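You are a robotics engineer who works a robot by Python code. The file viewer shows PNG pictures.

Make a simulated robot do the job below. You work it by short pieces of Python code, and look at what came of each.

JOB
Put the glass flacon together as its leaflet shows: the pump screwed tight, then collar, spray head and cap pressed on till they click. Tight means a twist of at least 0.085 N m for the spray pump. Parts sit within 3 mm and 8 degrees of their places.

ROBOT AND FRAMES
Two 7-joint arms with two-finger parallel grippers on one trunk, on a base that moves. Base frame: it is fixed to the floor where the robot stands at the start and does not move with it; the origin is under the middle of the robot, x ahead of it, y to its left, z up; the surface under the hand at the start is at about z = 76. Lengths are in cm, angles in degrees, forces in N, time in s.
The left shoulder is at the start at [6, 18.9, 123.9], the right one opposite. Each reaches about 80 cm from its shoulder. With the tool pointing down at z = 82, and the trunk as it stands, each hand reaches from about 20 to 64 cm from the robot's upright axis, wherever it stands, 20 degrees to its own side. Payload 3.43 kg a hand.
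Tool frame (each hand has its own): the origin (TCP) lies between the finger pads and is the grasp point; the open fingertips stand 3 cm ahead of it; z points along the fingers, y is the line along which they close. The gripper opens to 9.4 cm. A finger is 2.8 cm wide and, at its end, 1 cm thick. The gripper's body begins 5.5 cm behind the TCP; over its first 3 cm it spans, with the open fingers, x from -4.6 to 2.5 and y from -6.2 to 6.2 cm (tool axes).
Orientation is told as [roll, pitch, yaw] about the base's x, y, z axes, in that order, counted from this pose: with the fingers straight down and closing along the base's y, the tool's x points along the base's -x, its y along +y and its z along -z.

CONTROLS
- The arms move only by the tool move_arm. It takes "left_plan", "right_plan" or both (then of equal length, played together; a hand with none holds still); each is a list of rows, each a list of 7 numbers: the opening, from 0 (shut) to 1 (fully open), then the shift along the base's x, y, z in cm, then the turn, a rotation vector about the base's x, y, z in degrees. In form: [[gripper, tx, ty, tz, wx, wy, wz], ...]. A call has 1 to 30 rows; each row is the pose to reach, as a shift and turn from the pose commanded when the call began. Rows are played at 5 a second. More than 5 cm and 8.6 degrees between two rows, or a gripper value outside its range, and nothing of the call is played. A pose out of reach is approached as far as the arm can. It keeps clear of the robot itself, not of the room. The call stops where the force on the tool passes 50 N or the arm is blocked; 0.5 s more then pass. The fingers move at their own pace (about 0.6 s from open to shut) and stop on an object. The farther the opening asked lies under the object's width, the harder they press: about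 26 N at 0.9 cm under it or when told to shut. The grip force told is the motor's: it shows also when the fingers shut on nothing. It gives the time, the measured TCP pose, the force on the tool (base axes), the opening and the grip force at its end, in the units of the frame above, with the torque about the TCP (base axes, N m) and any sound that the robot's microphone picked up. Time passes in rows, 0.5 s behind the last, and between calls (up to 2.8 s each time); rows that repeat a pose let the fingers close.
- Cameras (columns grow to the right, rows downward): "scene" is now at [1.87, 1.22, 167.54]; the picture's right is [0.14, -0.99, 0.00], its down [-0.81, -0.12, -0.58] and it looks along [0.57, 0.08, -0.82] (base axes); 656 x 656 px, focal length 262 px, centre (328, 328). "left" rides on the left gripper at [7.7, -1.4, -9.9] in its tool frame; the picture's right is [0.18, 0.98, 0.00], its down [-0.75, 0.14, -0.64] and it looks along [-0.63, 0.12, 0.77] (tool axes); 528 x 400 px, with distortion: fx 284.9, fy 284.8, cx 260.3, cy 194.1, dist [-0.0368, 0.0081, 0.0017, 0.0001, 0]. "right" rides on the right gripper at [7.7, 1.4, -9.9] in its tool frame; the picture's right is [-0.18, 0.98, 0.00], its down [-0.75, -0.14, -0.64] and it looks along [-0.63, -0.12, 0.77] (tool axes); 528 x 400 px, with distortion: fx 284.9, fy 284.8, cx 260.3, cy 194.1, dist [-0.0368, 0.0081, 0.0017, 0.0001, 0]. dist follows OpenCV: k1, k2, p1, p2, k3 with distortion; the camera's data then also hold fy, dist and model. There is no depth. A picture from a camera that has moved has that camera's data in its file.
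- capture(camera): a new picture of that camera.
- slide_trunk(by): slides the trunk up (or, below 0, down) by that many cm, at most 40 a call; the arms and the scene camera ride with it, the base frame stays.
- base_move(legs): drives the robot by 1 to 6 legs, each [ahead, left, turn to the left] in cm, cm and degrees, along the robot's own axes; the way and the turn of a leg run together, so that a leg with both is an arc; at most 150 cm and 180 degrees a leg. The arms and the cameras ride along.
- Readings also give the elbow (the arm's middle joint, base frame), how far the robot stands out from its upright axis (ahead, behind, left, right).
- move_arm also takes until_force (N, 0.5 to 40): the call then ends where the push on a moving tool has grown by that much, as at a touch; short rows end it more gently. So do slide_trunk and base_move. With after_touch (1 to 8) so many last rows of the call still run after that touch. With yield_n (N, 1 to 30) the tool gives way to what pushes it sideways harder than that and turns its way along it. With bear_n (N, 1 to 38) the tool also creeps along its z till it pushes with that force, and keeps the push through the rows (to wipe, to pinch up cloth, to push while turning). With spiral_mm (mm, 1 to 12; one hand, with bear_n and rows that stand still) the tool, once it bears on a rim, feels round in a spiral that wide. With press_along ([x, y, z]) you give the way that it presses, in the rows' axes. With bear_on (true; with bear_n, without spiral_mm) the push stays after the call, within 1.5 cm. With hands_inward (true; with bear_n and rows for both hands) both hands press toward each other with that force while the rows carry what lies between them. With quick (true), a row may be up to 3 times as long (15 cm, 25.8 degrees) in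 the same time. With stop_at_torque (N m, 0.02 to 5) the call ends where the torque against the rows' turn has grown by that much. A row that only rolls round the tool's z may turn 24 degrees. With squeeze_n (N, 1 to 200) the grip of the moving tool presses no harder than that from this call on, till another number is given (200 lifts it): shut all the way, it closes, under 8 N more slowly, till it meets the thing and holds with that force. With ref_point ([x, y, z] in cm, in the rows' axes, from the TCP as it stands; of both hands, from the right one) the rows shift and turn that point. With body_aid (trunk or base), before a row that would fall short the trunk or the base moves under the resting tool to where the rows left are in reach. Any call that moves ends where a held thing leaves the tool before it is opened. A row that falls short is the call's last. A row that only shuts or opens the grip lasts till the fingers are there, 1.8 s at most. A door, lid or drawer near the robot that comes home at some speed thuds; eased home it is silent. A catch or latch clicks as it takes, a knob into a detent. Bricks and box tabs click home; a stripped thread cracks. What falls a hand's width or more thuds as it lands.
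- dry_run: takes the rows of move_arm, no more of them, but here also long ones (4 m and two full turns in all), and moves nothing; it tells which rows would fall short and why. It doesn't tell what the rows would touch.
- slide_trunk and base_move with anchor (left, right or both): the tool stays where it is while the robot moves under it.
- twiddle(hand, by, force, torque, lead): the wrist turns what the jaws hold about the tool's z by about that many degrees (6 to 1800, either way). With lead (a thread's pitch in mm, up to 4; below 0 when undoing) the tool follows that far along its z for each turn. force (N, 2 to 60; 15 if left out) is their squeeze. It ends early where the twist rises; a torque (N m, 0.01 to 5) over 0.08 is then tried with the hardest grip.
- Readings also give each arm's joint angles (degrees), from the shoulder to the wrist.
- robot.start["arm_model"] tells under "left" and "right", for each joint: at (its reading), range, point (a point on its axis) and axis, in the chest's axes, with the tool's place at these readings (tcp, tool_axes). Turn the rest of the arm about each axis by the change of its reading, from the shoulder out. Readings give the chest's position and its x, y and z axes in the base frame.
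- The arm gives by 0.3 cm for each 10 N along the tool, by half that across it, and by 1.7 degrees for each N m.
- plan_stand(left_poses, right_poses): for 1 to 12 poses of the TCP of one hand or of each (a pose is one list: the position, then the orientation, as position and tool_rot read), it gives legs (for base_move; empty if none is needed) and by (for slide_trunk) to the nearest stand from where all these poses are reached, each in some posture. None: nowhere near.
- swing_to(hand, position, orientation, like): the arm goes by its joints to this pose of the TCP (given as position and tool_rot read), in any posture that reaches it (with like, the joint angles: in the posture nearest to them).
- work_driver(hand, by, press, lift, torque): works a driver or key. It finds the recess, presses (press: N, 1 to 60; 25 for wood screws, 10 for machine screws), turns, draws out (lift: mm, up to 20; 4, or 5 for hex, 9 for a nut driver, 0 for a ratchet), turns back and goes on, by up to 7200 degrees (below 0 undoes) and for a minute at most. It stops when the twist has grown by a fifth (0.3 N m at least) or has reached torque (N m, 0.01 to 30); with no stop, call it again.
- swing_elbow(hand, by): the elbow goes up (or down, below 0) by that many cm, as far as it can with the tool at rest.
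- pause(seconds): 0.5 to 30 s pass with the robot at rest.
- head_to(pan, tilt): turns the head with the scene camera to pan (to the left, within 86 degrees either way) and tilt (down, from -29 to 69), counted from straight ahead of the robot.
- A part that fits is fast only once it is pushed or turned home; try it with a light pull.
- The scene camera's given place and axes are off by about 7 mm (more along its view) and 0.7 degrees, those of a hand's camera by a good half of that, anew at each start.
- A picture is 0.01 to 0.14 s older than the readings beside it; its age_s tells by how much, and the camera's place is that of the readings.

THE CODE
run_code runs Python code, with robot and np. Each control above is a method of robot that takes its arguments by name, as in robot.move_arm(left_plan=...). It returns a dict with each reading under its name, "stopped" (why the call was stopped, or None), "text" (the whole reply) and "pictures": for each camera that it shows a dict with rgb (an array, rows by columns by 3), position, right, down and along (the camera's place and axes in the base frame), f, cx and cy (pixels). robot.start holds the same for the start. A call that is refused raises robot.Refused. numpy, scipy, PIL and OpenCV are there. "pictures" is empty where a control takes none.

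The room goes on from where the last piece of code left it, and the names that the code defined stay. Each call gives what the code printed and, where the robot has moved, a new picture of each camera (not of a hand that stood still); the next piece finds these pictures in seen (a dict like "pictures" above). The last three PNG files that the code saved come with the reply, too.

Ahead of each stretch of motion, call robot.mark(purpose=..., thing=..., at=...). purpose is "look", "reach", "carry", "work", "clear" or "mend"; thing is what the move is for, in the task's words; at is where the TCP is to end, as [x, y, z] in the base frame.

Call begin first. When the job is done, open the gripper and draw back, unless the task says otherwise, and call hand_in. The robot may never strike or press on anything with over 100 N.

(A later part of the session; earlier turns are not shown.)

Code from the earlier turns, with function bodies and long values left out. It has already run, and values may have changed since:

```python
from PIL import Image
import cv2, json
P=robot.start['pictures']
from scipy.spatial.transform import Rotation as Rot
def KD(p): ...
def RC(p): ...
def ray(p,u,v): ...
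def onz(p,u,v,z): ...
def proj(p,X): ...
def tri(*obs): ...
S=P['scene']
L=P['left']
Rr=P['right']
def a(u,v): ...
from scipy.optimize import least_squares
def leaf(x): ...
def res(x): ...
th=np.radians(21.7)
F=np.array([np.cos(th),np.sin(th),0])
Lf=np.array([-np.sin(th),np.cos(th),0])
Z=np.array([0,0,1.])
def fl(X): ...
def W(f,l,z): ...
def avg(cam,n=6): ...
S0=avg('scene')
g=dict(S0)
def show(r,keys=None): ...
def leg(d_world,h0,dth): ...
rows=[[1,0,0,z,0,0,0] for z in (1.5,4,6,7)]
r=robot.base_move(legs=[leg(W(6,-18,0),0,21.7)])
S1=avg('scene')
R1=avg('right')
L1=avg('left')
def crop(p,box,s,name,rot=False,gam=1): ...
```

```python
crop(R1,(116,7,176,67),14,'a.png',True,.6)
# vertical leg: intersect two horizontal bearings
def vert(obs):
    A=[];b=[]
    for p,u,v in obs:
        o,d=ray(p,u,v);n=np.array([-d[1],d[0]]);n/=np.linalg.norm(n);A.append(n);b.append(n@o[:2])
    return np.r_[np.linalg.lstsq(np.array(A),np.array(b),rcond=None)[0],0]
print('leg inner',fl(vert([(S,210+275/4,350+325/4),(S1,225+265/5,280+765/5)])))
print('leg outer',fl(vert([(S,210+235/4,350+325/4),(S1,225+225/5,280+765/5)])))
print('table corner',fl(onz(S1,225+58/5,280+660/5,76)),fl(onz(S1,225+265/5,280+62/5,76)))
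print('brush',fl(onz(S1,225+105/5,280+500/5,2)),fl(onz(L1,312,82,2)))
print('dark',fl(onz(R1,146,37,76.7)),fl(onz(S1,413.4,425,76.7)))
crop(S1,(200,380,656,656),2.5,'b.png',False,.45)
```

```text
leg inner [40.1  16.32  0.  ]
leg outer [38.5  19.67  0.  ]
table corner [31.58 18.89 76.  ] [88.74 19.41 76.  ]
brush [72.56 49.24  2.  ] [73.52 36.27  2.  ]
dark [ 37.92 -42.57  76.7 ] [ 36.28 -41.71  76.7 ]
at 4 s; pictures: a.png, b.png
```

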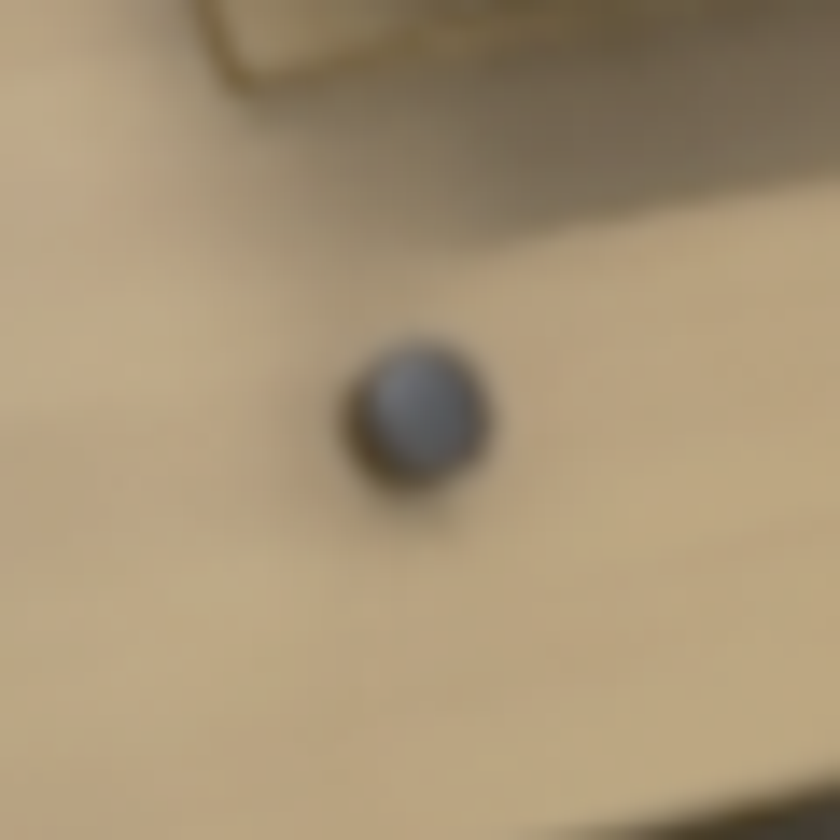

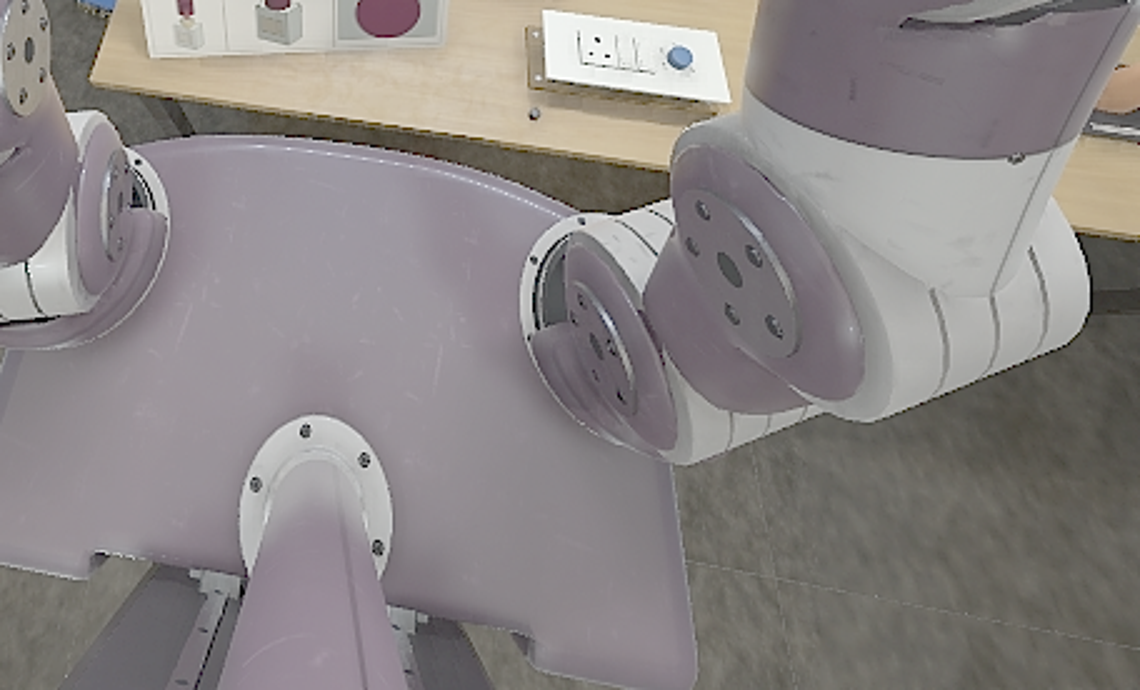

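```python
r=robot.base_move(legs=[[22,1,0]]);show(r)
```

```text
time: 6.3
left_position: [60.06, 34.37, 114.47]
left_tool_rot: [-0.1, 0.2, 21.8]
left_contact_force: [0.5, -0.5, -0.1]
left_torque: [-0.01, 0.01, 0.0]
left_gripper_width: 9.37
left_grip_force: 0.1
left_joint angles: [12.9, 13.1, 13.6, 109.1, 0.0, 44.3, -12.9]
left_elbow: [42.39, 21.9, 152.13]
right_position: [66.94, 0.46, 114.64]
right_tool_rot: [-0.1, 0.2, 21.8]
right_contact_force: [0.4, 0.0, -1.0]
right_torque: [0.0, -0.03, 0.0]
right_gripper_width: 9.41
right_grip_force: 0.1
right_joint angles: [-22.6, 8.0, 9.4, 122.5, 0.0, 40.1, 22.6]
right_elbow: [52.32, -13.56, 153.81]
trunk travel left (down, up): [-81.1, 17.9]
robot x, y, heading: [32.5, -5.31, 21.9]
stands out: [45.5, 25.2, 33.0, 27.4]
chest position: [32.66, -5.39, 123.86]
chest axes: [[0.9284, 0.3716, -0.0024], [-0.3716, 0.9284, -0.0007], [0.002, 0.0015, 1.0]]
head pan, tilt: [8.3, 54.6]
at 6 s; pictures: scene, right, left
```

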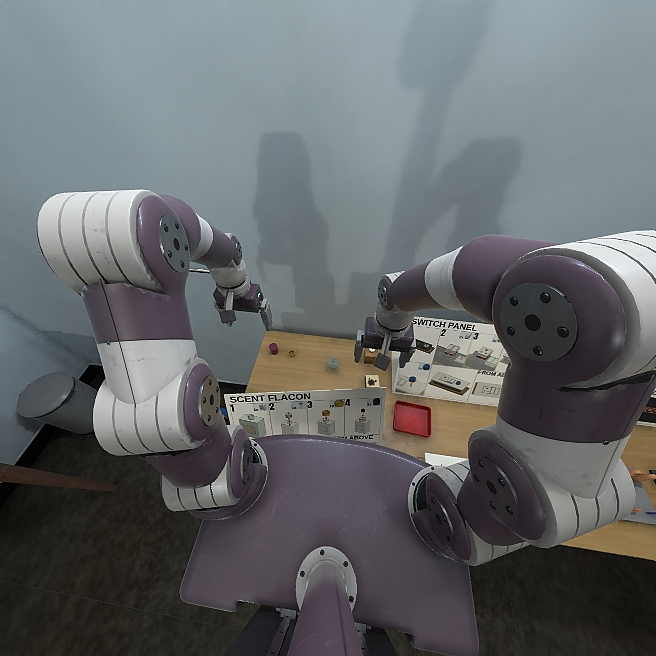

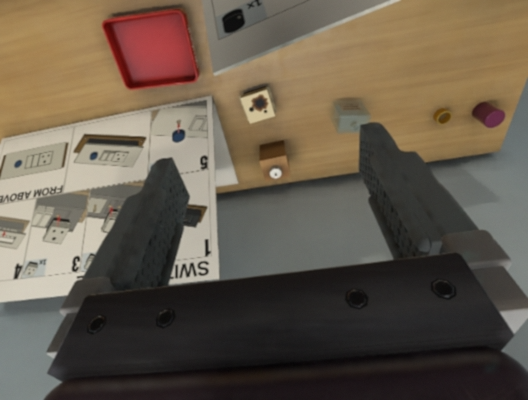

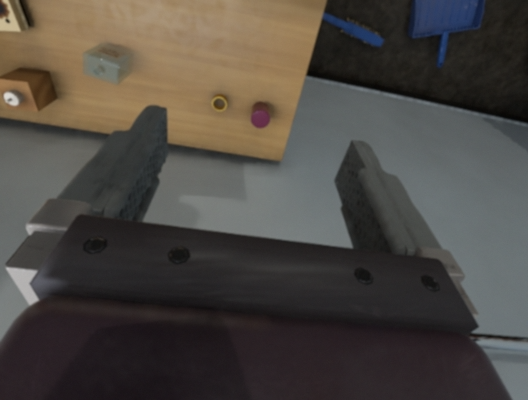

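```python
r2=r
S2=avg('scene');R2=avg('right');L2=avg('left')
crop(R2,(225,70,385,195),8,'a.png',False,.8)
crop(L2,(0,0,150,125),8,'b.png',False,.8)
crop(S2,(260,330,400,400),9,'c.png',False,.8)
```

```text
at 6 s; pictures: a.png, b.png, c.png
```

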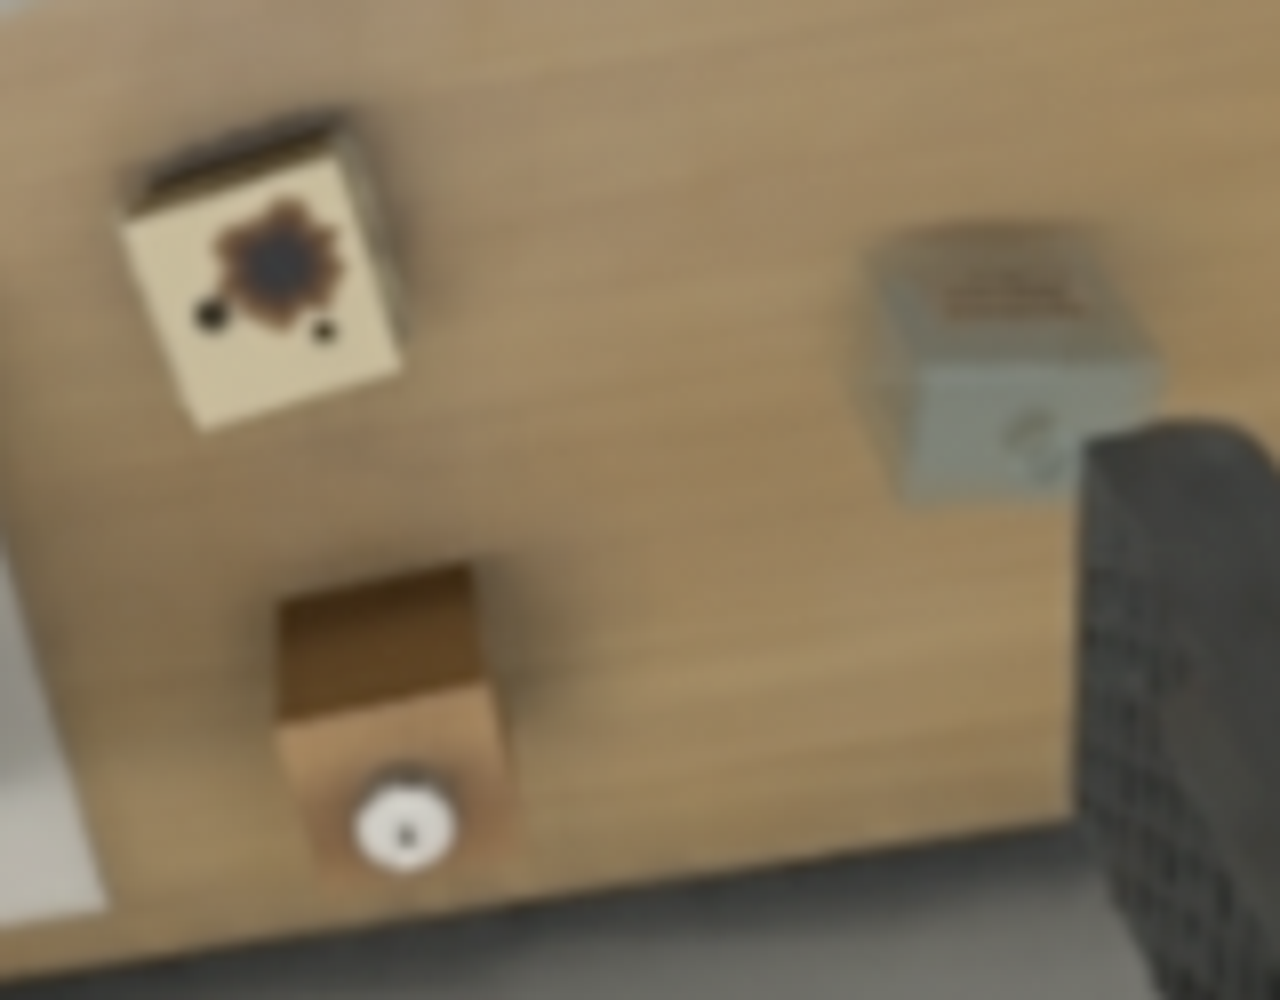

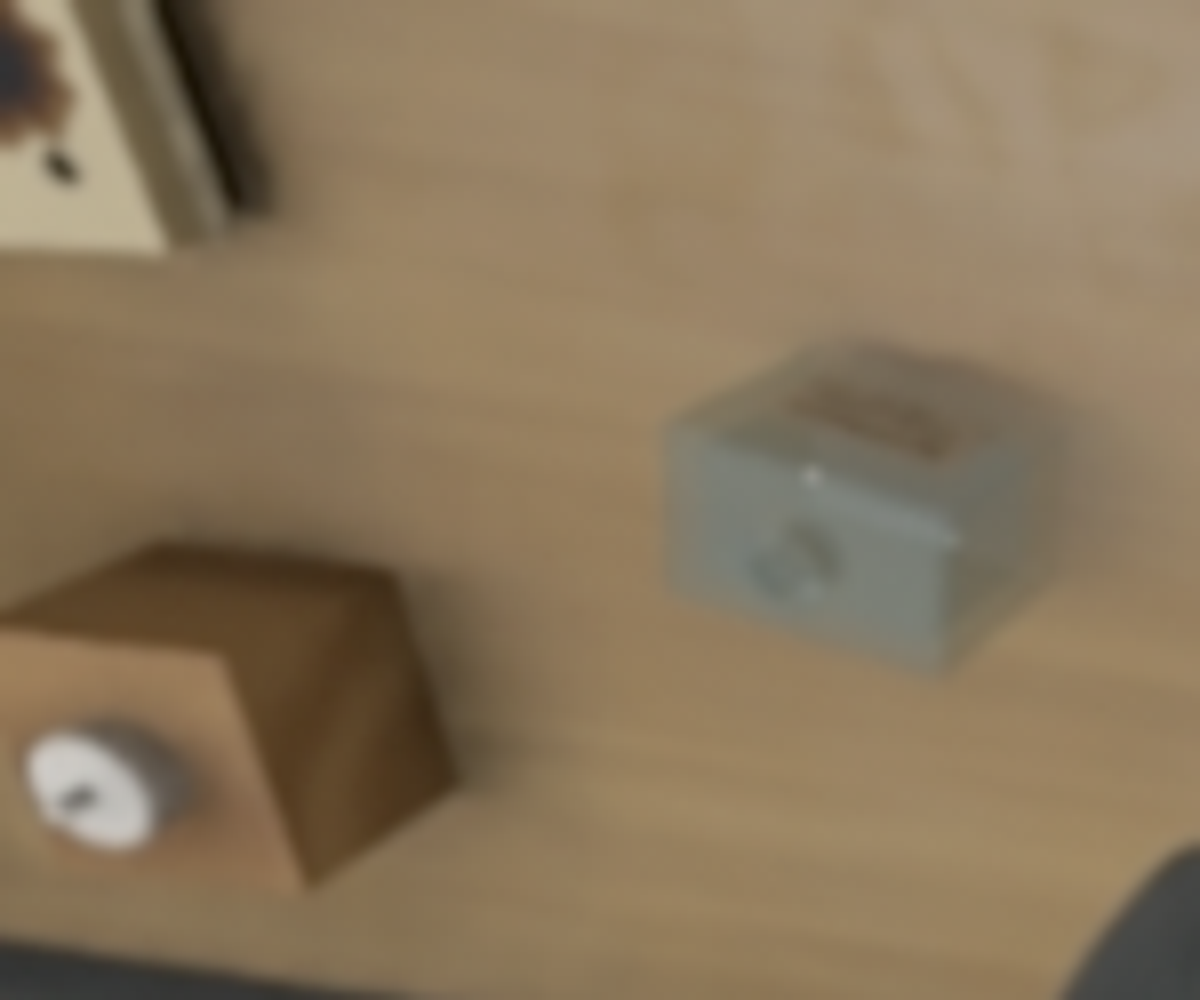

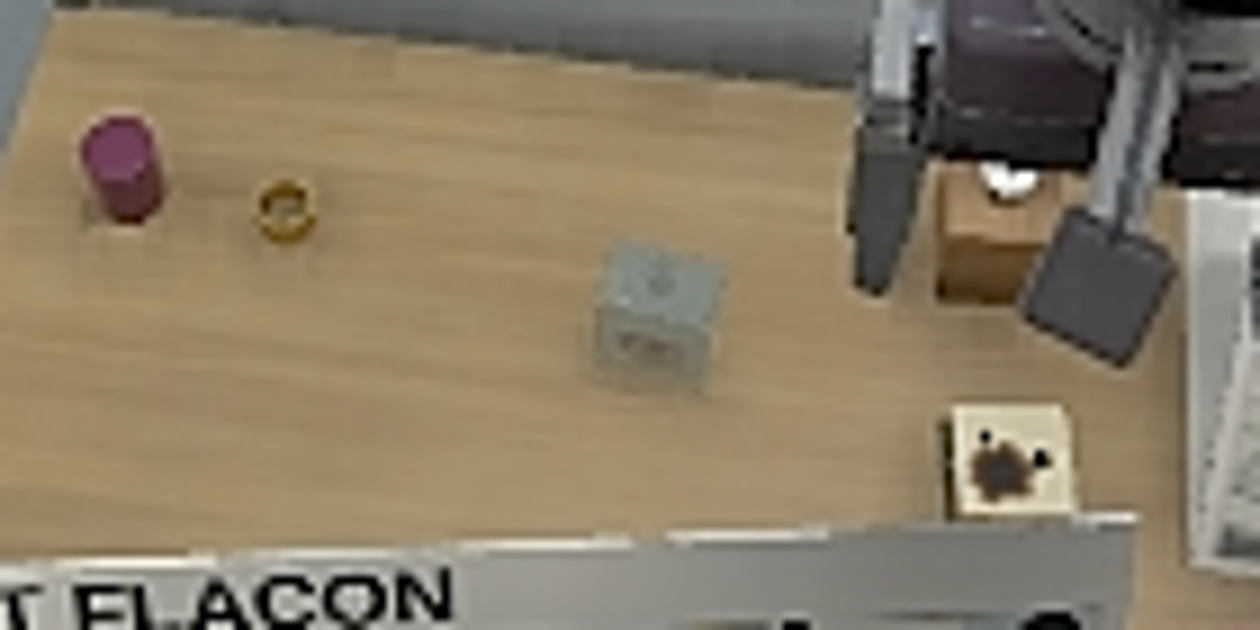

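```python
def px(box,s): return lambda u,v:(box[0]+u/s-.5,box[1]+v/s-.5)
pr=px((225,70),8);pl=px((0,0),8);ps=px((260,330),9)
pts2=dict(pumptop=((405,827),(90,790)),woodFLb=((472,562),(397,570)),woodFRb=((277,602),(157,540)),woodFLt=((488,680),(222,655)),woodBLt=((530,860),(307,892)),
 sockBL=((403,371),(168,254)),sockhole=((323,329),(60,165)),botFRt=((915,368),(668,425)),botFLt=((1155,360),(955,540)),botBRt=((902,500),(672,585)),neck=((1043,455),(778,572)))
for n,(A,B) in pts2.items():
    X,e=tri((R2,*pr(*A)),(L2,*pl(*B)));print(n,fl(X),X,np.round(e,2))
print('cap',tri((R2,494,117.5),(L2,260,119)),fl(tri((R2,494,117.5),(L2,260,119))[0]))
print('collar',fl(tri((R2,443,115.5),(L2,219.5,103))[0]))
print('sw leaflet TL',fl(tri((S,*a(638,103)),(R2,219,279))[0]),'BL',fl(onz(R2,212,96,76)))
print('leaf TR',fl(tri((R1,273,258),(R2,214,74))[0]))
crop(L2,(195,80,285,140),12,'a.png',False,.8)
crop(R2,(425,85,515,145),12,'b.png',False,.8)
```

```text
pumptop [ 83.3  -25.73  83.47] [86.91  6.89 83.47] [0.52 0.52]
woodFLb [ 81.03 -23.5   76.33] [83.97  8.12 76.33] [0.52 0.52]
woodFRb [ 81.2  -28.25  76.41] [85.89  3.78 76.41] [0.53 0.53]
woodFLt [ 80.84 -23.47  82.  ] [83.79  8.08 82.  ] [0.48 0.48]
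woodBLt [ 85.48 -23.12  82.3 ] [87.97 10.12 82.3 ] [0.58 0.58]
sockBL [ 74.72 -24.29  79.12] [78.41  5.05 79.12] [0.49 0.49]
sockhole [ 73.55 -25.81  79.01] [77.88  3.22 79.01] [0.48 0.48]
botFRt [ 75.15 -14.24  82.13] [75.09 14.56 82.13] [0.43 0.43]
botFLt [76.15 -9.5  81.9 ] [74.27 19.34 81.9 ] [0.22 0.22]
botBRt [ 77.91 -14.59  82.34] [77.78 15.25 82.34] [0.44 0.44]
neck [ 76.85 -12.05  83.45] [75.86 17.21 83.45] [0.38 0.38]
cap (array([70.96, 41.19, 80.2 ]), [0.22205438791544904, 0.2220543879154563]) [81.16 12.03 80.2 ]
collar [80.84  4.95 77.46]
sw leaflet TL [ 74.02 -29.26 110.93] BL [ 71.02 -34.69  76.  ]
leaf TR [ 60.3  -27.38 103.03]
at 6 s; pictures: a.png, b.png
```

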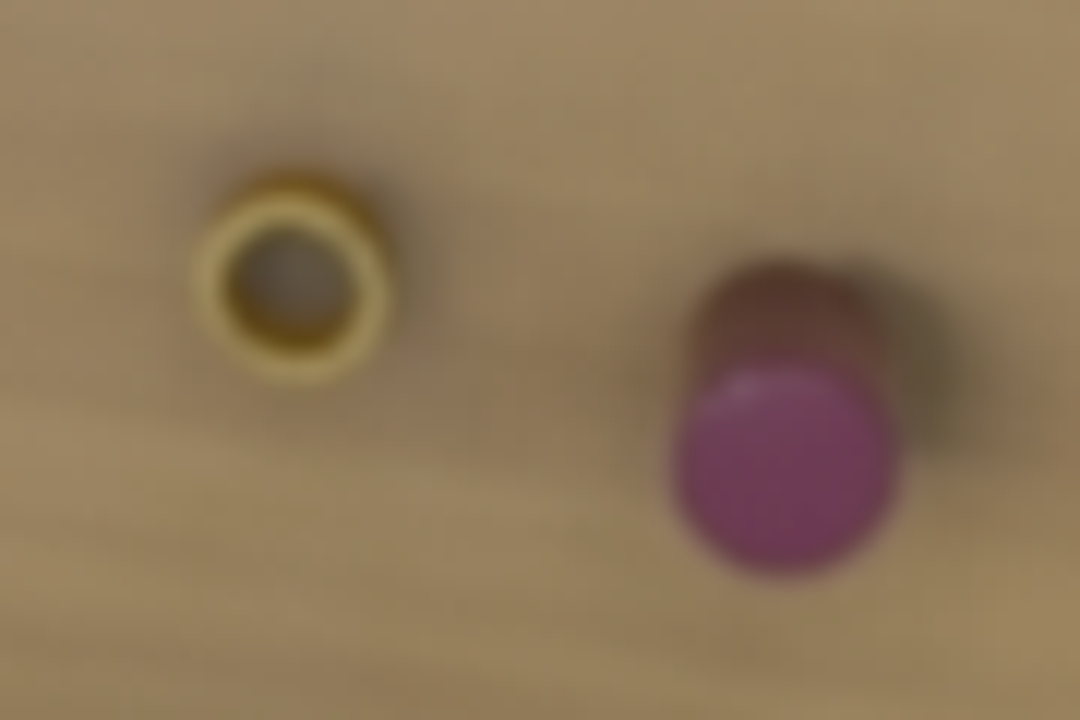

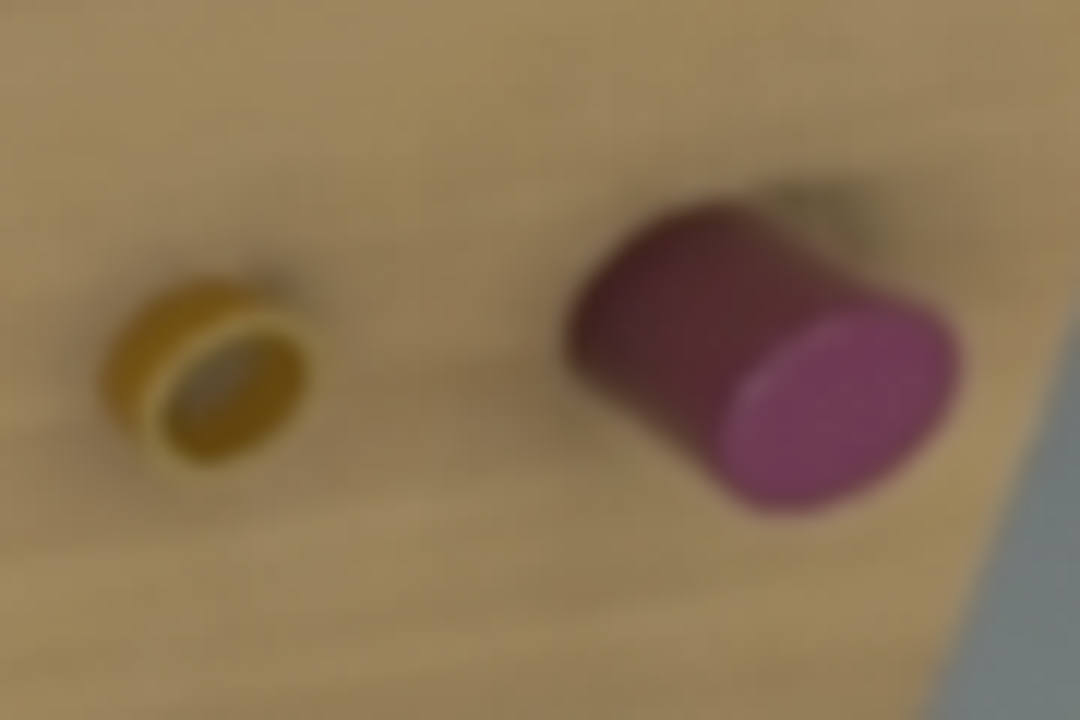

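```python
for z in (101,103,105): print('swTL',fl(onz(R2,219,279,z)),fl(onz(S,*a(638,103),z)))
print('wall',fl(onz(L2,310,77,8)),fl(onz(L2,527,124,8)),'table back',fl(onz(L2,281,160,76.3)),fl(onz(R2,300,180,76.3)))
print({k:v for k,v in r2.items() if k not in('pictures','text')})
AM=robot.start['arm_model']
def FK(hand,q,chest=None):
    m=AM[hand];R=np.eye(3);t=np.zeros(3);pts=[]
    for i in range(7):
        p=np.array(m['point'][i]);ax=np.array(m['axis'][i]);ax=ax/np.linalg.norm(ax)
        pts.append(R@p+t)
        Ri=Rot.from_rotvec(ax*np.radians(q[i]-m['at'][i])).as_matrix()
        t=t+R@(p-Ri@p);R=R@Ri
    T=R@np.array(m['tcp'])+t;A=R@np.array(m['tool_axes']).T;pts=np.array(pts)
    if chest is not None:
        c=np.array(chest['chest position']);C=np.array(chest['chest axes']).T
        T=C@T+c;A=C@A;pts=pts@C.T+c
    return T,A,pts
R0=np.diag([-1.,1,-1])
def rpy2R(rpy): return Rot.from_euler('xyz',rpy,degrees=True).as_matrix()@R0
def R2rpy(R): return Rot.from_matrix(R@R0).as_euler('xyz',degrees=True)
for h in('left','right'):
    T,A,_=FK(h,r2[h+'_joint angles'],r2);print(T,R2rpy(A),r2[h+'_position'],r2[h+'_tool_rot'])
    for nm,p,rr in (('st',P[h],robot.start),('2',{'left':L2,'right':R2}[h],r2)):
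        Rt=rpy2R(rr[h+'_tool_rot']);print(nm,Rt.T@(p['position']-rr[h+'_position']),np.round(RC(p)@Rt,4).tolist())
crop(R2,(100,110,460,300),3.5,'a.png',False,.6)
crop(L2,(60,90,420,280),3.5,'b.png',False,.6)
```

```text
swTL [ 88.57 -35.4  101.  ] [ 86.29 -33.42 101.  ]
swTL [ 85.71 -34.35 103.  ] [ 83.76 -32.4  103.  ]
swTL [ 82.84 -33.29 105.  ] [ 81.24 -31.38 105.  ]
wall [92.47 34.46  8.  ] [ 92.74 136.89   8.  ] table back [90.55 18.15 76.3 ] [ 91.81 -21.44  76.3 ]
{'stopped': None, 'time': 6.3, 'left_position': [60.06, 34.37, 114.47], 'left_tool_rot': [-0.1, 0.2, 21.8], 'left_contact_force': [0.5, -0.5, -0.1], 'left_torque': [-0.01, 0.01, 0.0], 'left_gripper_width': 9.37, 'left_grip_force': 0.1, 'left_joint angles': [12.9, 13.1, 13.6, 109.1, 0.0, 44.3, -12.9], 'left_elbow': [42.39, 21.9, 152.13], 'right_position': [66.94, 0.46, 114.64], 'right_tool_rot': [-0.1, 0.2, 21.8], 'right_contact_force': [0.4, 0.0, -1.0], 'right_torque': [0.0, -0.03, 0.0], 'right_gripper_width': 9.41, 'right_grip_force': 0.1, 'right_joint angles': [-22.6, 8.0, 9.4, 122.5, 0.0, 40.1, 22.6], 'right_elbow': [52.32, -13.56, 153.81], 'trunk travel left (down, up)': [-81.1, 17.9], 'robot x, y, heading': [32.5, -5.31, 21.9], 'stands out': [45.5, 25.2, 33.0, 27.4], 'chest position': [32.66, -5.39, 123.86], 'chest axes': [[0.9284, 0.3716, -0.0024], [-0.3716, 0.9284, -0.0007], [0.002, 0.0015, 1.0]], 'head pan, tilt': [8.3, 54.6]}
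[ 59.96  34.24 114.47] [-0.03  0.16 21.81] [60.06, 34.37, 114.47] [-0.1, 0.2, 21.8]
st [ 7.86 -1.27 -9.94] [[0.1823, 0.9832, 0.0008], [-0.7531, 0.1402, -0.6428], [-0.6321, 0.1166, 0.7661]]
2 [ 7.78 -1.43 -9.86] [[0.184, 0.9829, -0.0013], [-0.7536, 0.1403, -0.6421], [-0.631, 0.1191, 0.7666]]
[ 66.78   0.41 114.74] [-0.    0.06 21.81] [66.94, 0.46, 114.64] [-0.1, 0.2, 21.8]
st [ 7.71  1.37 -9.66] [[-0.1843, 0.9829, 0.0026], [-0.7536, -0.1396, -0.6423], [-0.631, -0.1204, 0.7664]]
2 [  7.84   1.42 -10.07] [[-0.1848, 0.9828, 0.0014], [-0.7538, -0.1409, -0.6418], [-0.6305, -0.1196, 0.7669]]
at 6 s; pictures: a.png, b.png
```

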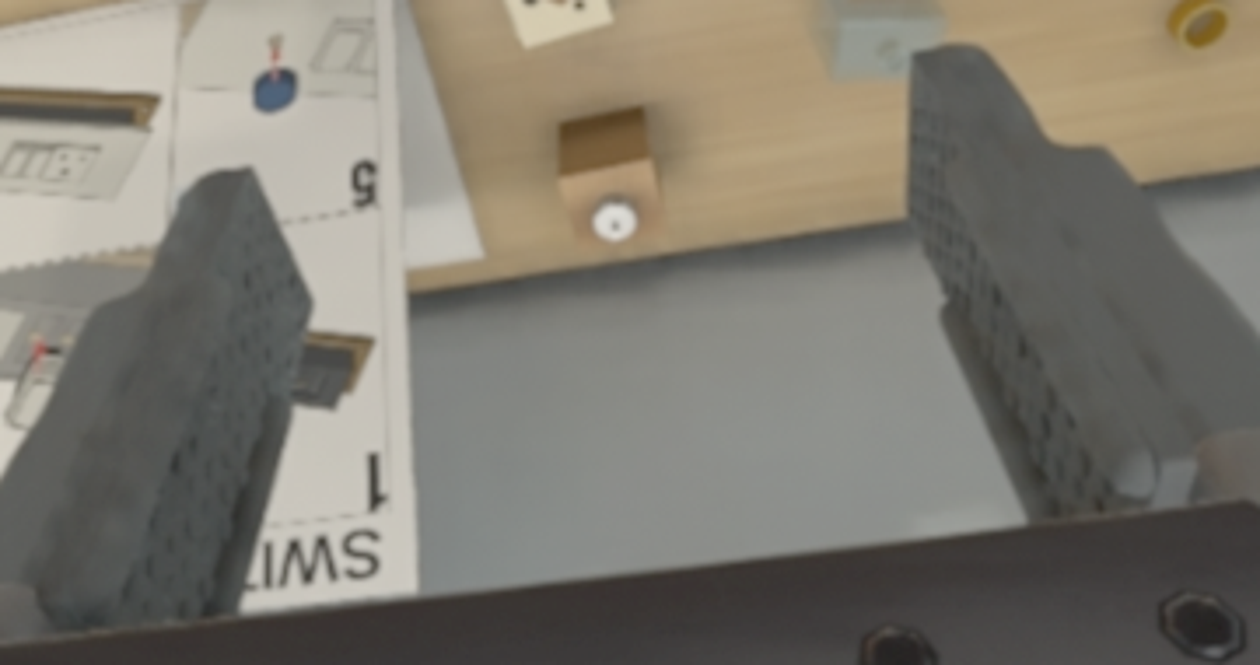

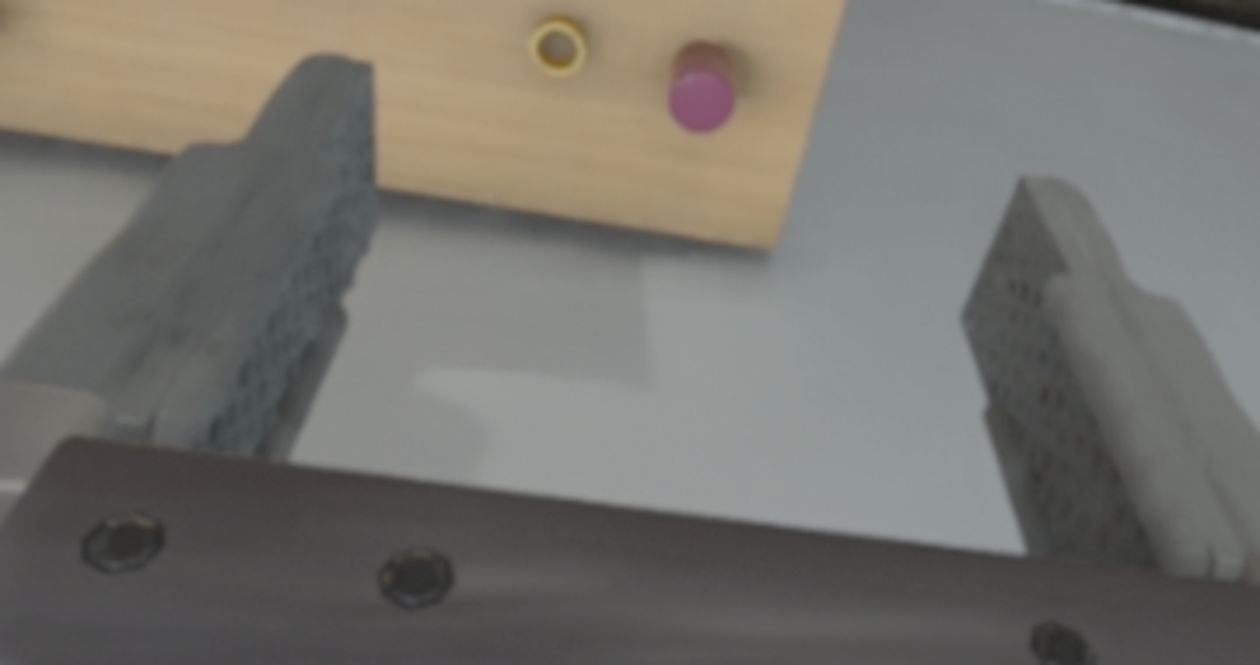

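```python
def orth(R):
    u,_,vt=np.linalg.svd(np.array(R,float));return u@vt
NOM={'right':(np.array([7.74,1.4,-9.9]),orth([[-0.1838,0.983,0],[-0.7536,-0.1409,-0.6421],[-0.6312,-0.118,0.7666]])),
     'left':(np.array([7.74,-1.4,-9.9]),orth([[0.1838,0.983,0],[-0.7536,0.1409,-0.6421],[-0.6312,0.118,0.7666]]))}
CAL={'right':np.zeros(6),'left':np.zeros(6)}
def toolcam(h,p,cal=None):
    cal=CAL[h] if cal is None else cal
    c,R=NOM[h];R=Rot.from_rotvec(np.radians(cal[3:])).as_matrix()@R
    q=dict(p);q['position']=c+cal[:3];q['right'],q['down'],q['along']=R;return q
def tool_from_cam(h,p):
    c,R=NOM[h];Rt=RC(p).T@R;return np.array(p['position'])-Rt@c,Rt
from PIL import ImageDraw
def over(p,box,s,name,pts=(),lines=(),gam=.7,grid=0,stretch=False):
    a_=p['rgb'][box[1]:box[3],box[0]:box[2]].astype(float)
    if stretch:
        lo,hi=np.percentile(a_,0.3),np.percentile(a_,99.7);a_=np.clip((a_-lo)/(hi-lo),0,1)*255
    a_=cv2.resize((255*(a_/255.)**gam).astype(np.float32),None,fx=s,fy=s,interpolation=cv2.INTER_CUBIC)
    im=Image.fromarray(np.clip(a_,0,255).astype(np.uint8));d=ImageDraw.Draw(im)
    T=lambda u:((u[0]+.5-box[0])*s,(u[1]+.5-box[1])*s)
    for u in pts:
        x,y=T(u);d.line([x-6,y,x+6,y],fill='red');d.line([x,y-6,x,y+6],fill='red')
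    for i,l in enumerate(lines): d.line([T(u) for u in l],fill=['red','lime','cyan','yellow','magenta'][i%5])
    if grid:
        for u in range(box[0]+(-box[0])%grid,box[2],grid): x=T((u,0))[0];d.line([x,0,x,8],fill='yellow');d.text((x+2,8),str(u),fill='yellow')
        for v in range(box[1]+(-box[1])%grid,box[3],grid): y=T((0,v))[1];d.line([0,y,8,y],fill='yellow');d.text((10,y-4),str(v),fill='yellow')
    im.save(name)
def pads(q,w): return [proj(q,[[1.4,s*w/2,-2],[1.4,s*w/2,3],[-1.4,s*w/2,3],[-1.4,s*w/2,-2]]) for s in(1,-1)]
over(R2,(100,110,460,300),3.5,'a.png',lines=pads(toolcam('right',R2),9.4))
over(L2,(60,90,420,280),3.5,'b.png',lines=pads(toolcam('left',L2),9.4))
for h,p in(('right',R2),('left',L2),('right',Rr),('left',L)):
    t,Rt=tool_from_cam(h,p);print(t,R2rpy(Rt))
print([robot.capture(camera='right')['pictures']['right']['position'] for i in range(3)],seen['right']['position'])
```

```text
[ 66.84   0.42 114.8 ] [-0.17  0.24 21.74]
[ 60.02  34.34 114.43] [-0.03  0.21 21.81]
[ 34.32  -7.18 107.63] [-0.05  0.11 -0.03]
[ 40.31  26.96 107.45] [ 0.06  0.04 -0.09]
[array([ 59.16,  -1.1 , 124.73]), array([ 59.16,  -1.1 , 124.73]), array([ 59.16,  -1.1 , 124.73])] [ 59.16  -1.1  124.73]
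at 6 s; pictures: a.png, b.png
```

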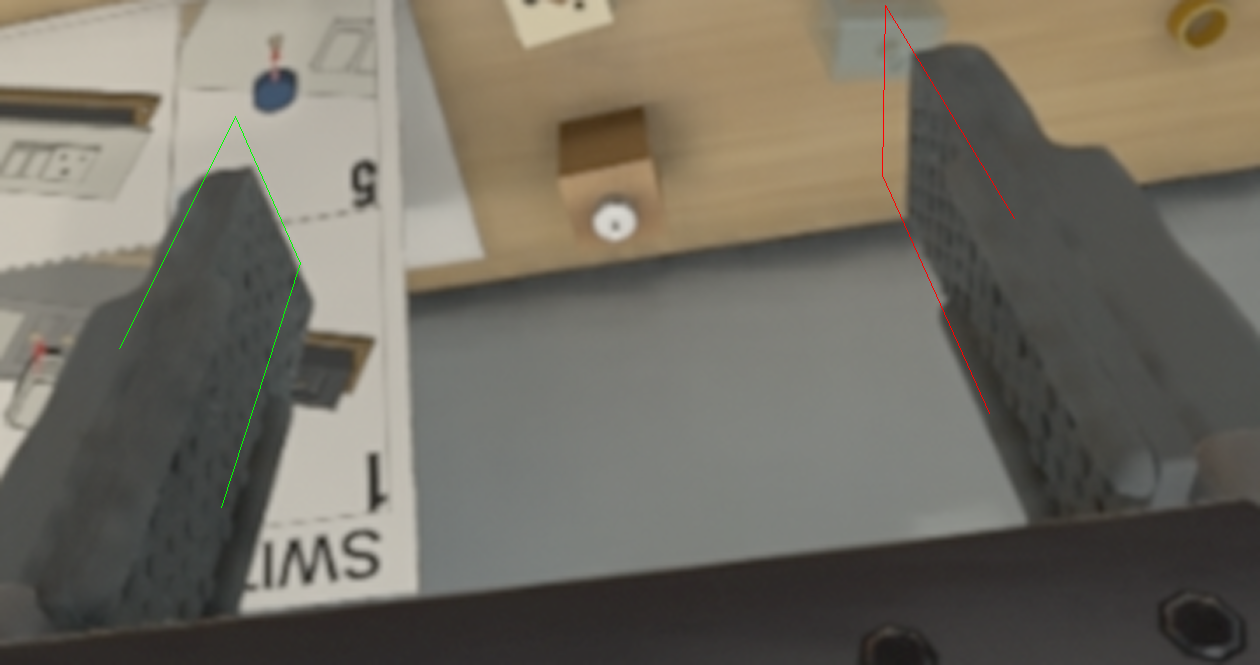

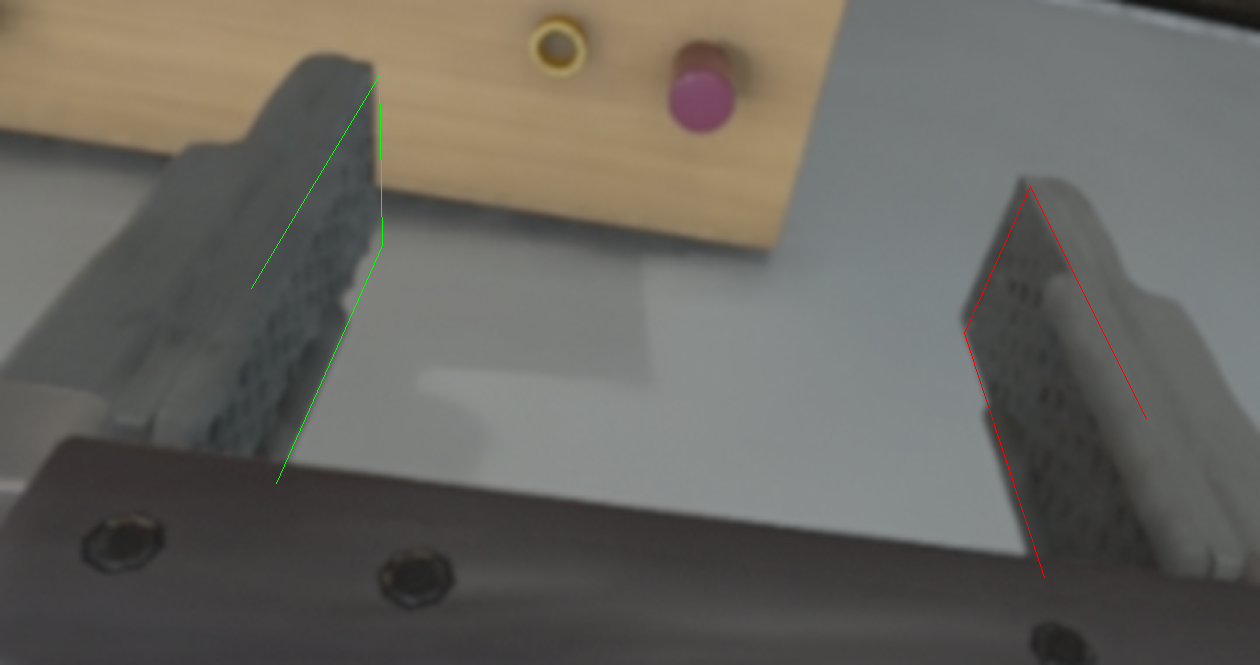

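```python
def tiles(items,name,half=14,s=10,gam=.6,cols=4):
    ims=[]
    for p,(u,v) in items:
        u0,v0=int(round(u)),int(round(v));q=dict(p);q['rgb']=np.pad(p['rgb'],((half,half),(half,half),(0,0)),mode='edge')
        over(q,(u0,v0,u0+2*half,v0+2*half),s,'/tmp/t.png',pts=[(u+half,v+half)],gam=gam,stretch=True);ims.append(np.array(Image.open('/tmp/t.png')))
    while len(ims)%cols: ims.append(ims[0]*0)
    Image.fromarray(np.vstack([np.hstack(ims[i:i+cols]) for i in range(0,len(ims),cols)])).save(name)
qr=px((100,110),3.5);ql=px((60,90),3.5)
G={'right':[qr(249,166),qr(314,303),qr(912,54),qr(908,212),(96.5,323),(165.5,317),(356.5,298),(443,288)],
   'left':[ql(373,64),ql(378,222),ql(1021,176),ql(962,318),(94.5,244.5),(178.5,255),(363.5,275),(429.5,283)]}
tiles([(R2,u) for u in G['right']]+[(L2,u) for u in G['left']],'a.png',half=16,s=9,gam=.8)
```

```text
at 6 s; pictures: t.png, a.png
```

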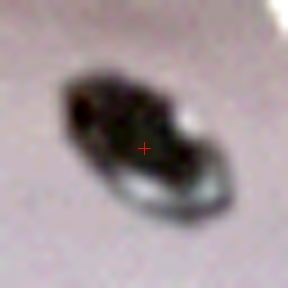

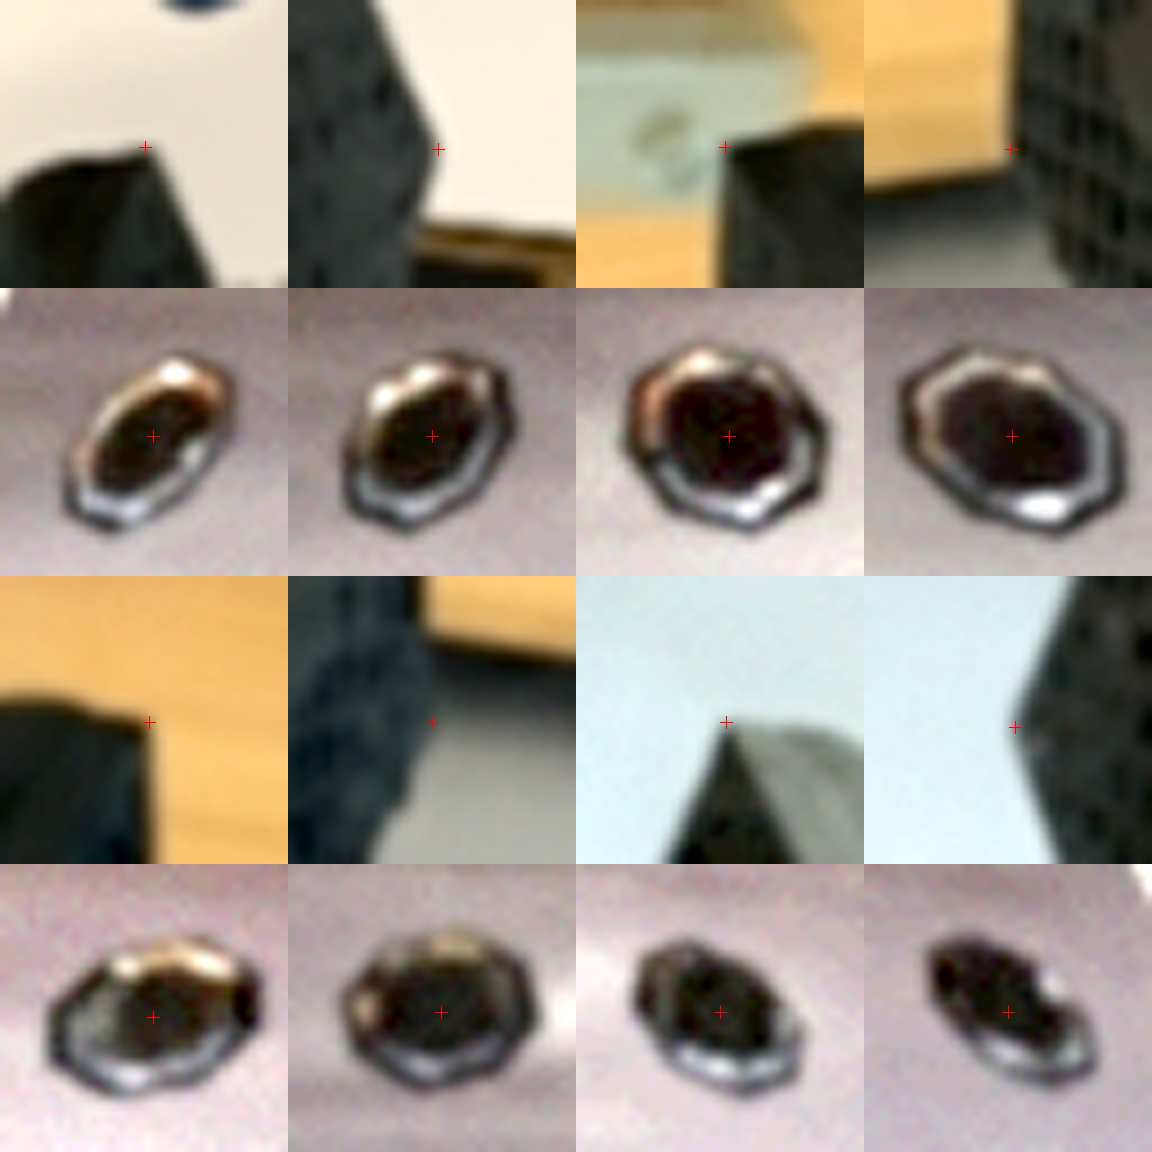

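```python
def tiles(items,name,half=14,s=10,gam=.6,cols=4):
    ims=[]
    for p,(u,v) in items:
        u0,v0=int(round(u)),int(round(v));q=dict(p);q['rgb']=np.pad(p['rgb'],((half,half),(half,half),(0,0)),mode='edge')
        over(q,(u0,v0,u0+2*half,v0+2*half),s,'/tmp/t.bmp',pts=[(u+half,v+half)],gam=gam,stretch=True);ims.append(np.array(Image.open('/tmp/t.bmp')))
    while len(ims)%cols: ims.append(ims[0]*0)
    Image.fromarray(np.vstack([np.hstack(ims[i:i+cols]) for i in range(0,len(ims),cols)])).save(name)
G['right'][4]=(96.1,323.6);G['right'][5]=(165.2,317.6);G['right'][7]=(443.2,288.4);G['left'][5]=(178.2,254.7);G['left'][6]=(363.2,275.6);G['left'][7]=(429.8,282.8)
def pose(h,r,p=None):
    ts=[np.array(r[h+'_position'])];Rs=[rpy2R(r[h+'_tool_rot'])]
    T,A,_=FK(h,r[h+'_joint angles'],r);ts.append(T);Rs.append(A)
    if p is not None:
        T,A=tool_from_cam(h,p);ts.append(T);Rs.append(A)
    return np.mean(ts,0),orth(np.mean(Rs,0))
V={}
def addview(n,h,r,p): V[n]=dict(h=h,r=r,p=p,pose=pose(h,r,p),d=np.zeros(6))
def cam(n,cal=None,d=None):
    v=V[n];d=v['d'] if d is None else d;q=toolcam(v['h'],v['p'],cal);t,Rt=v['pose']
    Rt=Rot.from_rotvec(np.radians(d[3:])).as_matrix()@Rt;t=t+d[:3]
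    R=RC(q)@Rt.T;q['position']=t+Rt@q['position'];q['right'],q['down'],q['along']=R;return q
addview('R2','right',r2,R2);addview('L2','left',r2,L2)
OBS={n:{'R2':pr(*A),'L2':pl(*B)} for n,(A,B) in pts2.items() if n in('pumptop','woodFLb','woodFRb','woodFLt','sockBL','sockhole')}
OBS['captop']={'L2':px((195,80),12)(786,468),'R2':px((425,85),12)(838,408)}
OBS['coltop']={'L2':px((195,80),12)(293,288),'R2':px((425,85),12)(232,397)}
GO=[(h,9.4,i,G[h][i]) for h in G for i in range(8)]
GP=np.array([1.4,0,3.0,0,2.5,-6.5,2,4.])
def gpt(g,w,i):
    if i<4: return [g[3]+g[0]*(1,-1,1,-1)[i],(w+g[1])/2*(-1,-1,1,1)[i],g[2]]
    return [g[4],(-g[7],-g[6],g[6],g[7])[i-4],g[5]]
PT={}
def BA(verbose=True):
    global GP
    vn=list(V);on=list(OBS)
    X0=[tri(*[(cam(v),*uv) for v,uv in OBS[n].items()])[0] for n in on]
    x0=np.r_[CAL['right'],CAL['left'],GP,np.zeros(6*len(vn)),np.ravel(X0)]
    def f(x,info=False):
        c={'right':x[:6],'left':x[6:12]};g=x[12:20];D=x[20:20+6*len(vn)].reshape(-1,6);X=x[20+6*len(vn):].reshape(-1,3)
        e=[x[:12]/np.tile([.3,.3,.3,.3,.3,.3],2),(g[:5]-[1.4,0,3,0,2.5])/[.1,.05,.05,.02,.2],(D/[.07,.07,.07,.07,.07,.07]).ravel()]
        tc={h:toolcam(h,R2,c[h]) for h in c};out=[]
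        for h,w,i,uv in GO:
            d=proj(tc[h],gpt(g,w,i))[0]-uv;e.append(d/.5);out.append((h,w,i,d))
        cs={v:cam(v,c[V[v]['h']],D[k]) for k,v in enumerate(vn)}
        for k,n in enumerate(on):
            for v,uv in OBS[n].items():
                d=proj(cs[v],X[k])[0]-uv;e.append(d/.4);out.append((n,v,d))
        return out if info else np.concatenate(e)
    s=least_squares(f,x0,loss='soft_l1',f_scale=2.);x=s.x;sd=np.sqrt(np.diag(np.linalg.inv(s.jac.T@s.jac)))
    CAL['right']=x[:6];CAL['left']=x[6:12];GP=x[12:20]
    for k,v in enumerate(vn): V[v]['d']=x[20+6*k:26+6*k]
    for k,n in enumerate(on): PT[n]=x[20+6*len(vn)+3*k:][:3]
    if verbose:
        print('R',x[:6],sd[:6]);print('L',x[6:12],sd[6:12]);print('g',GP,'cost',s.cost,len(s.fun)-len(x))
        for v in vn: print(v,V[v]['d'])
        for n in on: print(n,fl(PT[n]))
        print([o for o in f(x,True) if np.linalg.norm(o[-1])>.9])
BA()
for n in ('botFRt','botFLt','botBRt','neck'):
    A,B=pts2[n];X,e=tri((cam('R2'),*pr(*A)),(cam('L2'),*pl(*B)));print(n,fl(X),np.round(e,2))
```

```text
R [ 0.4  -0.25  0.56 -0.15 -0.08 -0.32] [0.07 0.03 0.09 0.21 0.12 0.08]
L [-0.16  0.1  -0.14  0.04 -0.09  0.1 ] [0.07 0.04 0.09 0.21 0.14 0.08]
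g [ 1.32  0.01  2.99 -0.    2.42 -6.21  2.12  3.86] cost 9.251287254713725 37
R2 [-0.01 -0.   -0.    0.    0.01 -0.  ]
L2 [ 0.01  0.    0.   -0.   -0.01  0.01]
pumptop [ 83.43 -25.92  82.87]
woodFLb [ 81.09 -23.63  75.77]
woodFRb [ 81.25 -28.39  75.88]
woodFLt [ 80.93 -23.64  81.43]
sockBL [ 74.7  -24.42  78.66]
sockhole [ 73.52 -25.93  78.59]
captop [81.37 12.23 79.63]
coltop [81.06  5.   77.24]
[('left', 9.4, 1, array([-0.45,  0.88]))]
botFRt [ 75.2  -14.35  81.57] [0. 0.]
botFLt [76.24 -9.57 81.31] [0.2 0.2]
botBRt [ 77.99 -14.7   81.76] [0.01 0.01]
neck [ 76.93 -12.15  82.87] [0.06 0.06]
at 6 s; pictures: none, as the robot has not moved
```

```python
def IK(h,T,A,q0,ch,wq=0.002):
    rg=np.array(AM[h]['range'],float);q0=np.clip(np.array(q0,float),rg[:,0]+.1,rg[:,1]-.1)
    def f(q):
        t,a_,_=FK(h,q,ch);return np.r_[t-T,np.degrees(Rot.from_matrix(a_@A.T).as_rotvec())*.3,wq*(q-q0)*[1,1,3,1,1,1,1]]
    s=least_squares(f,q0,bounds=(rg[:,0],rg[:,1]));return s.x,np.linalg.norm(s.fun[:6])
def down(yaw): return rpy2R([0,0,21.7+yaw])
def side(t,az=0):
    e=Lf*np.cos(np.radians(az))+F*np.sin(np.radians(az));t=np.radians(t)
    z=-e*np.cos(t)-Z*np.sin(t);x=e*np.sin(t)-Z*np.cos(t);return np.array([x,np.cross(z,x),z]).T,e
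AL,eL=side(31,4);B=W(76.9,-12.2,0)
TL=B+eL*1.3+Z*79.2-3*AL[:,2]
for q0 in([10,70,40,50,100,-60,0],[10,70,40,50,-100,-60,0],[10,70,40,50,100,-60,150],[10,70,40,50,-100,-60,-150]):
    q,e=IK('left',TL,AL,q0,r2);print(q,e)
print(fl(TL),R2rpy(AL))
q,e=IK('left',TL,AL,[10,70,40,50,-100,-60,0],r2);print(np.array([fl(p) for p in FK('left',q,r2)[2]]))
CMD={'left':[V['L2']['pose'][0],down(.1)],'right':[V['R2']['pose'][0],down(.1)]}
def row(h,g,T,A): return [float(g),*map(float,T-CMD[h][0]),*map(float,np.degrees(Rot.from_matrix(A@CMD[h][1].T).as_rotvec()))]
print(robot.dry_run(left_plan=[row('left',.6,TL,AL)])['text'])
print(robot.dry_run(right_plan=[row('right',.45,W(83.4,-25.9,100),down(0)),row('right',.45,W(83.4,-25.9,84.8),down(0)),row('right',.45,W(83.4,-25.9,94),down(0)),row('right',.45,W(76.9,-12.2,94),down(90))])['text'])
print('swTL',fl(onz(cam('R2'),219,279,104)),'BL',fl(onz(cam('R2'),212,96,76)))
```

```text
[  8.98  98.02 -11.93  87.23  87.54  55.   172.  ] 5.024469254734144
[   9.44   90.51   33.28   22.87 -118.39  -71.31   34.28] 0.003601377042689775
[  8.98  98.03 -11.93  87.23  87.54  55.   172.  ] 5.024468424579539
[   9.44   91.04   28.93   28.75 -117.75  -70.33   32.34] 0.007302463708477307
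[77.17 -8.34 80.75] [  0.  -59.  -72.3]
[[ 34.14   1.74 113.89]
 [ 34.14   1.74 123.89]
 [ 49.8    4.37 123.74]
 [ 60.9    6.24 112.01]
 [ 68.44   7.51 106.68]
 [ 78.39   9.19  91.31]
 [ 77.98   3.2   87.7 ]]
left hand would fall short: row 1 (row 1: joint 6 at its end (1 is at the shoulder); short by 5.6 cm and 15.0 degrees; another posture of the arm reaches the last pose; with body_aid the robot looks for a place from which the rows are in reach)
every row is in reach
swTL [ 82.79 -33.65 104.  ] BL [ 70.31 -34.51  76.  ]
at 6 s; pictures: scene
```

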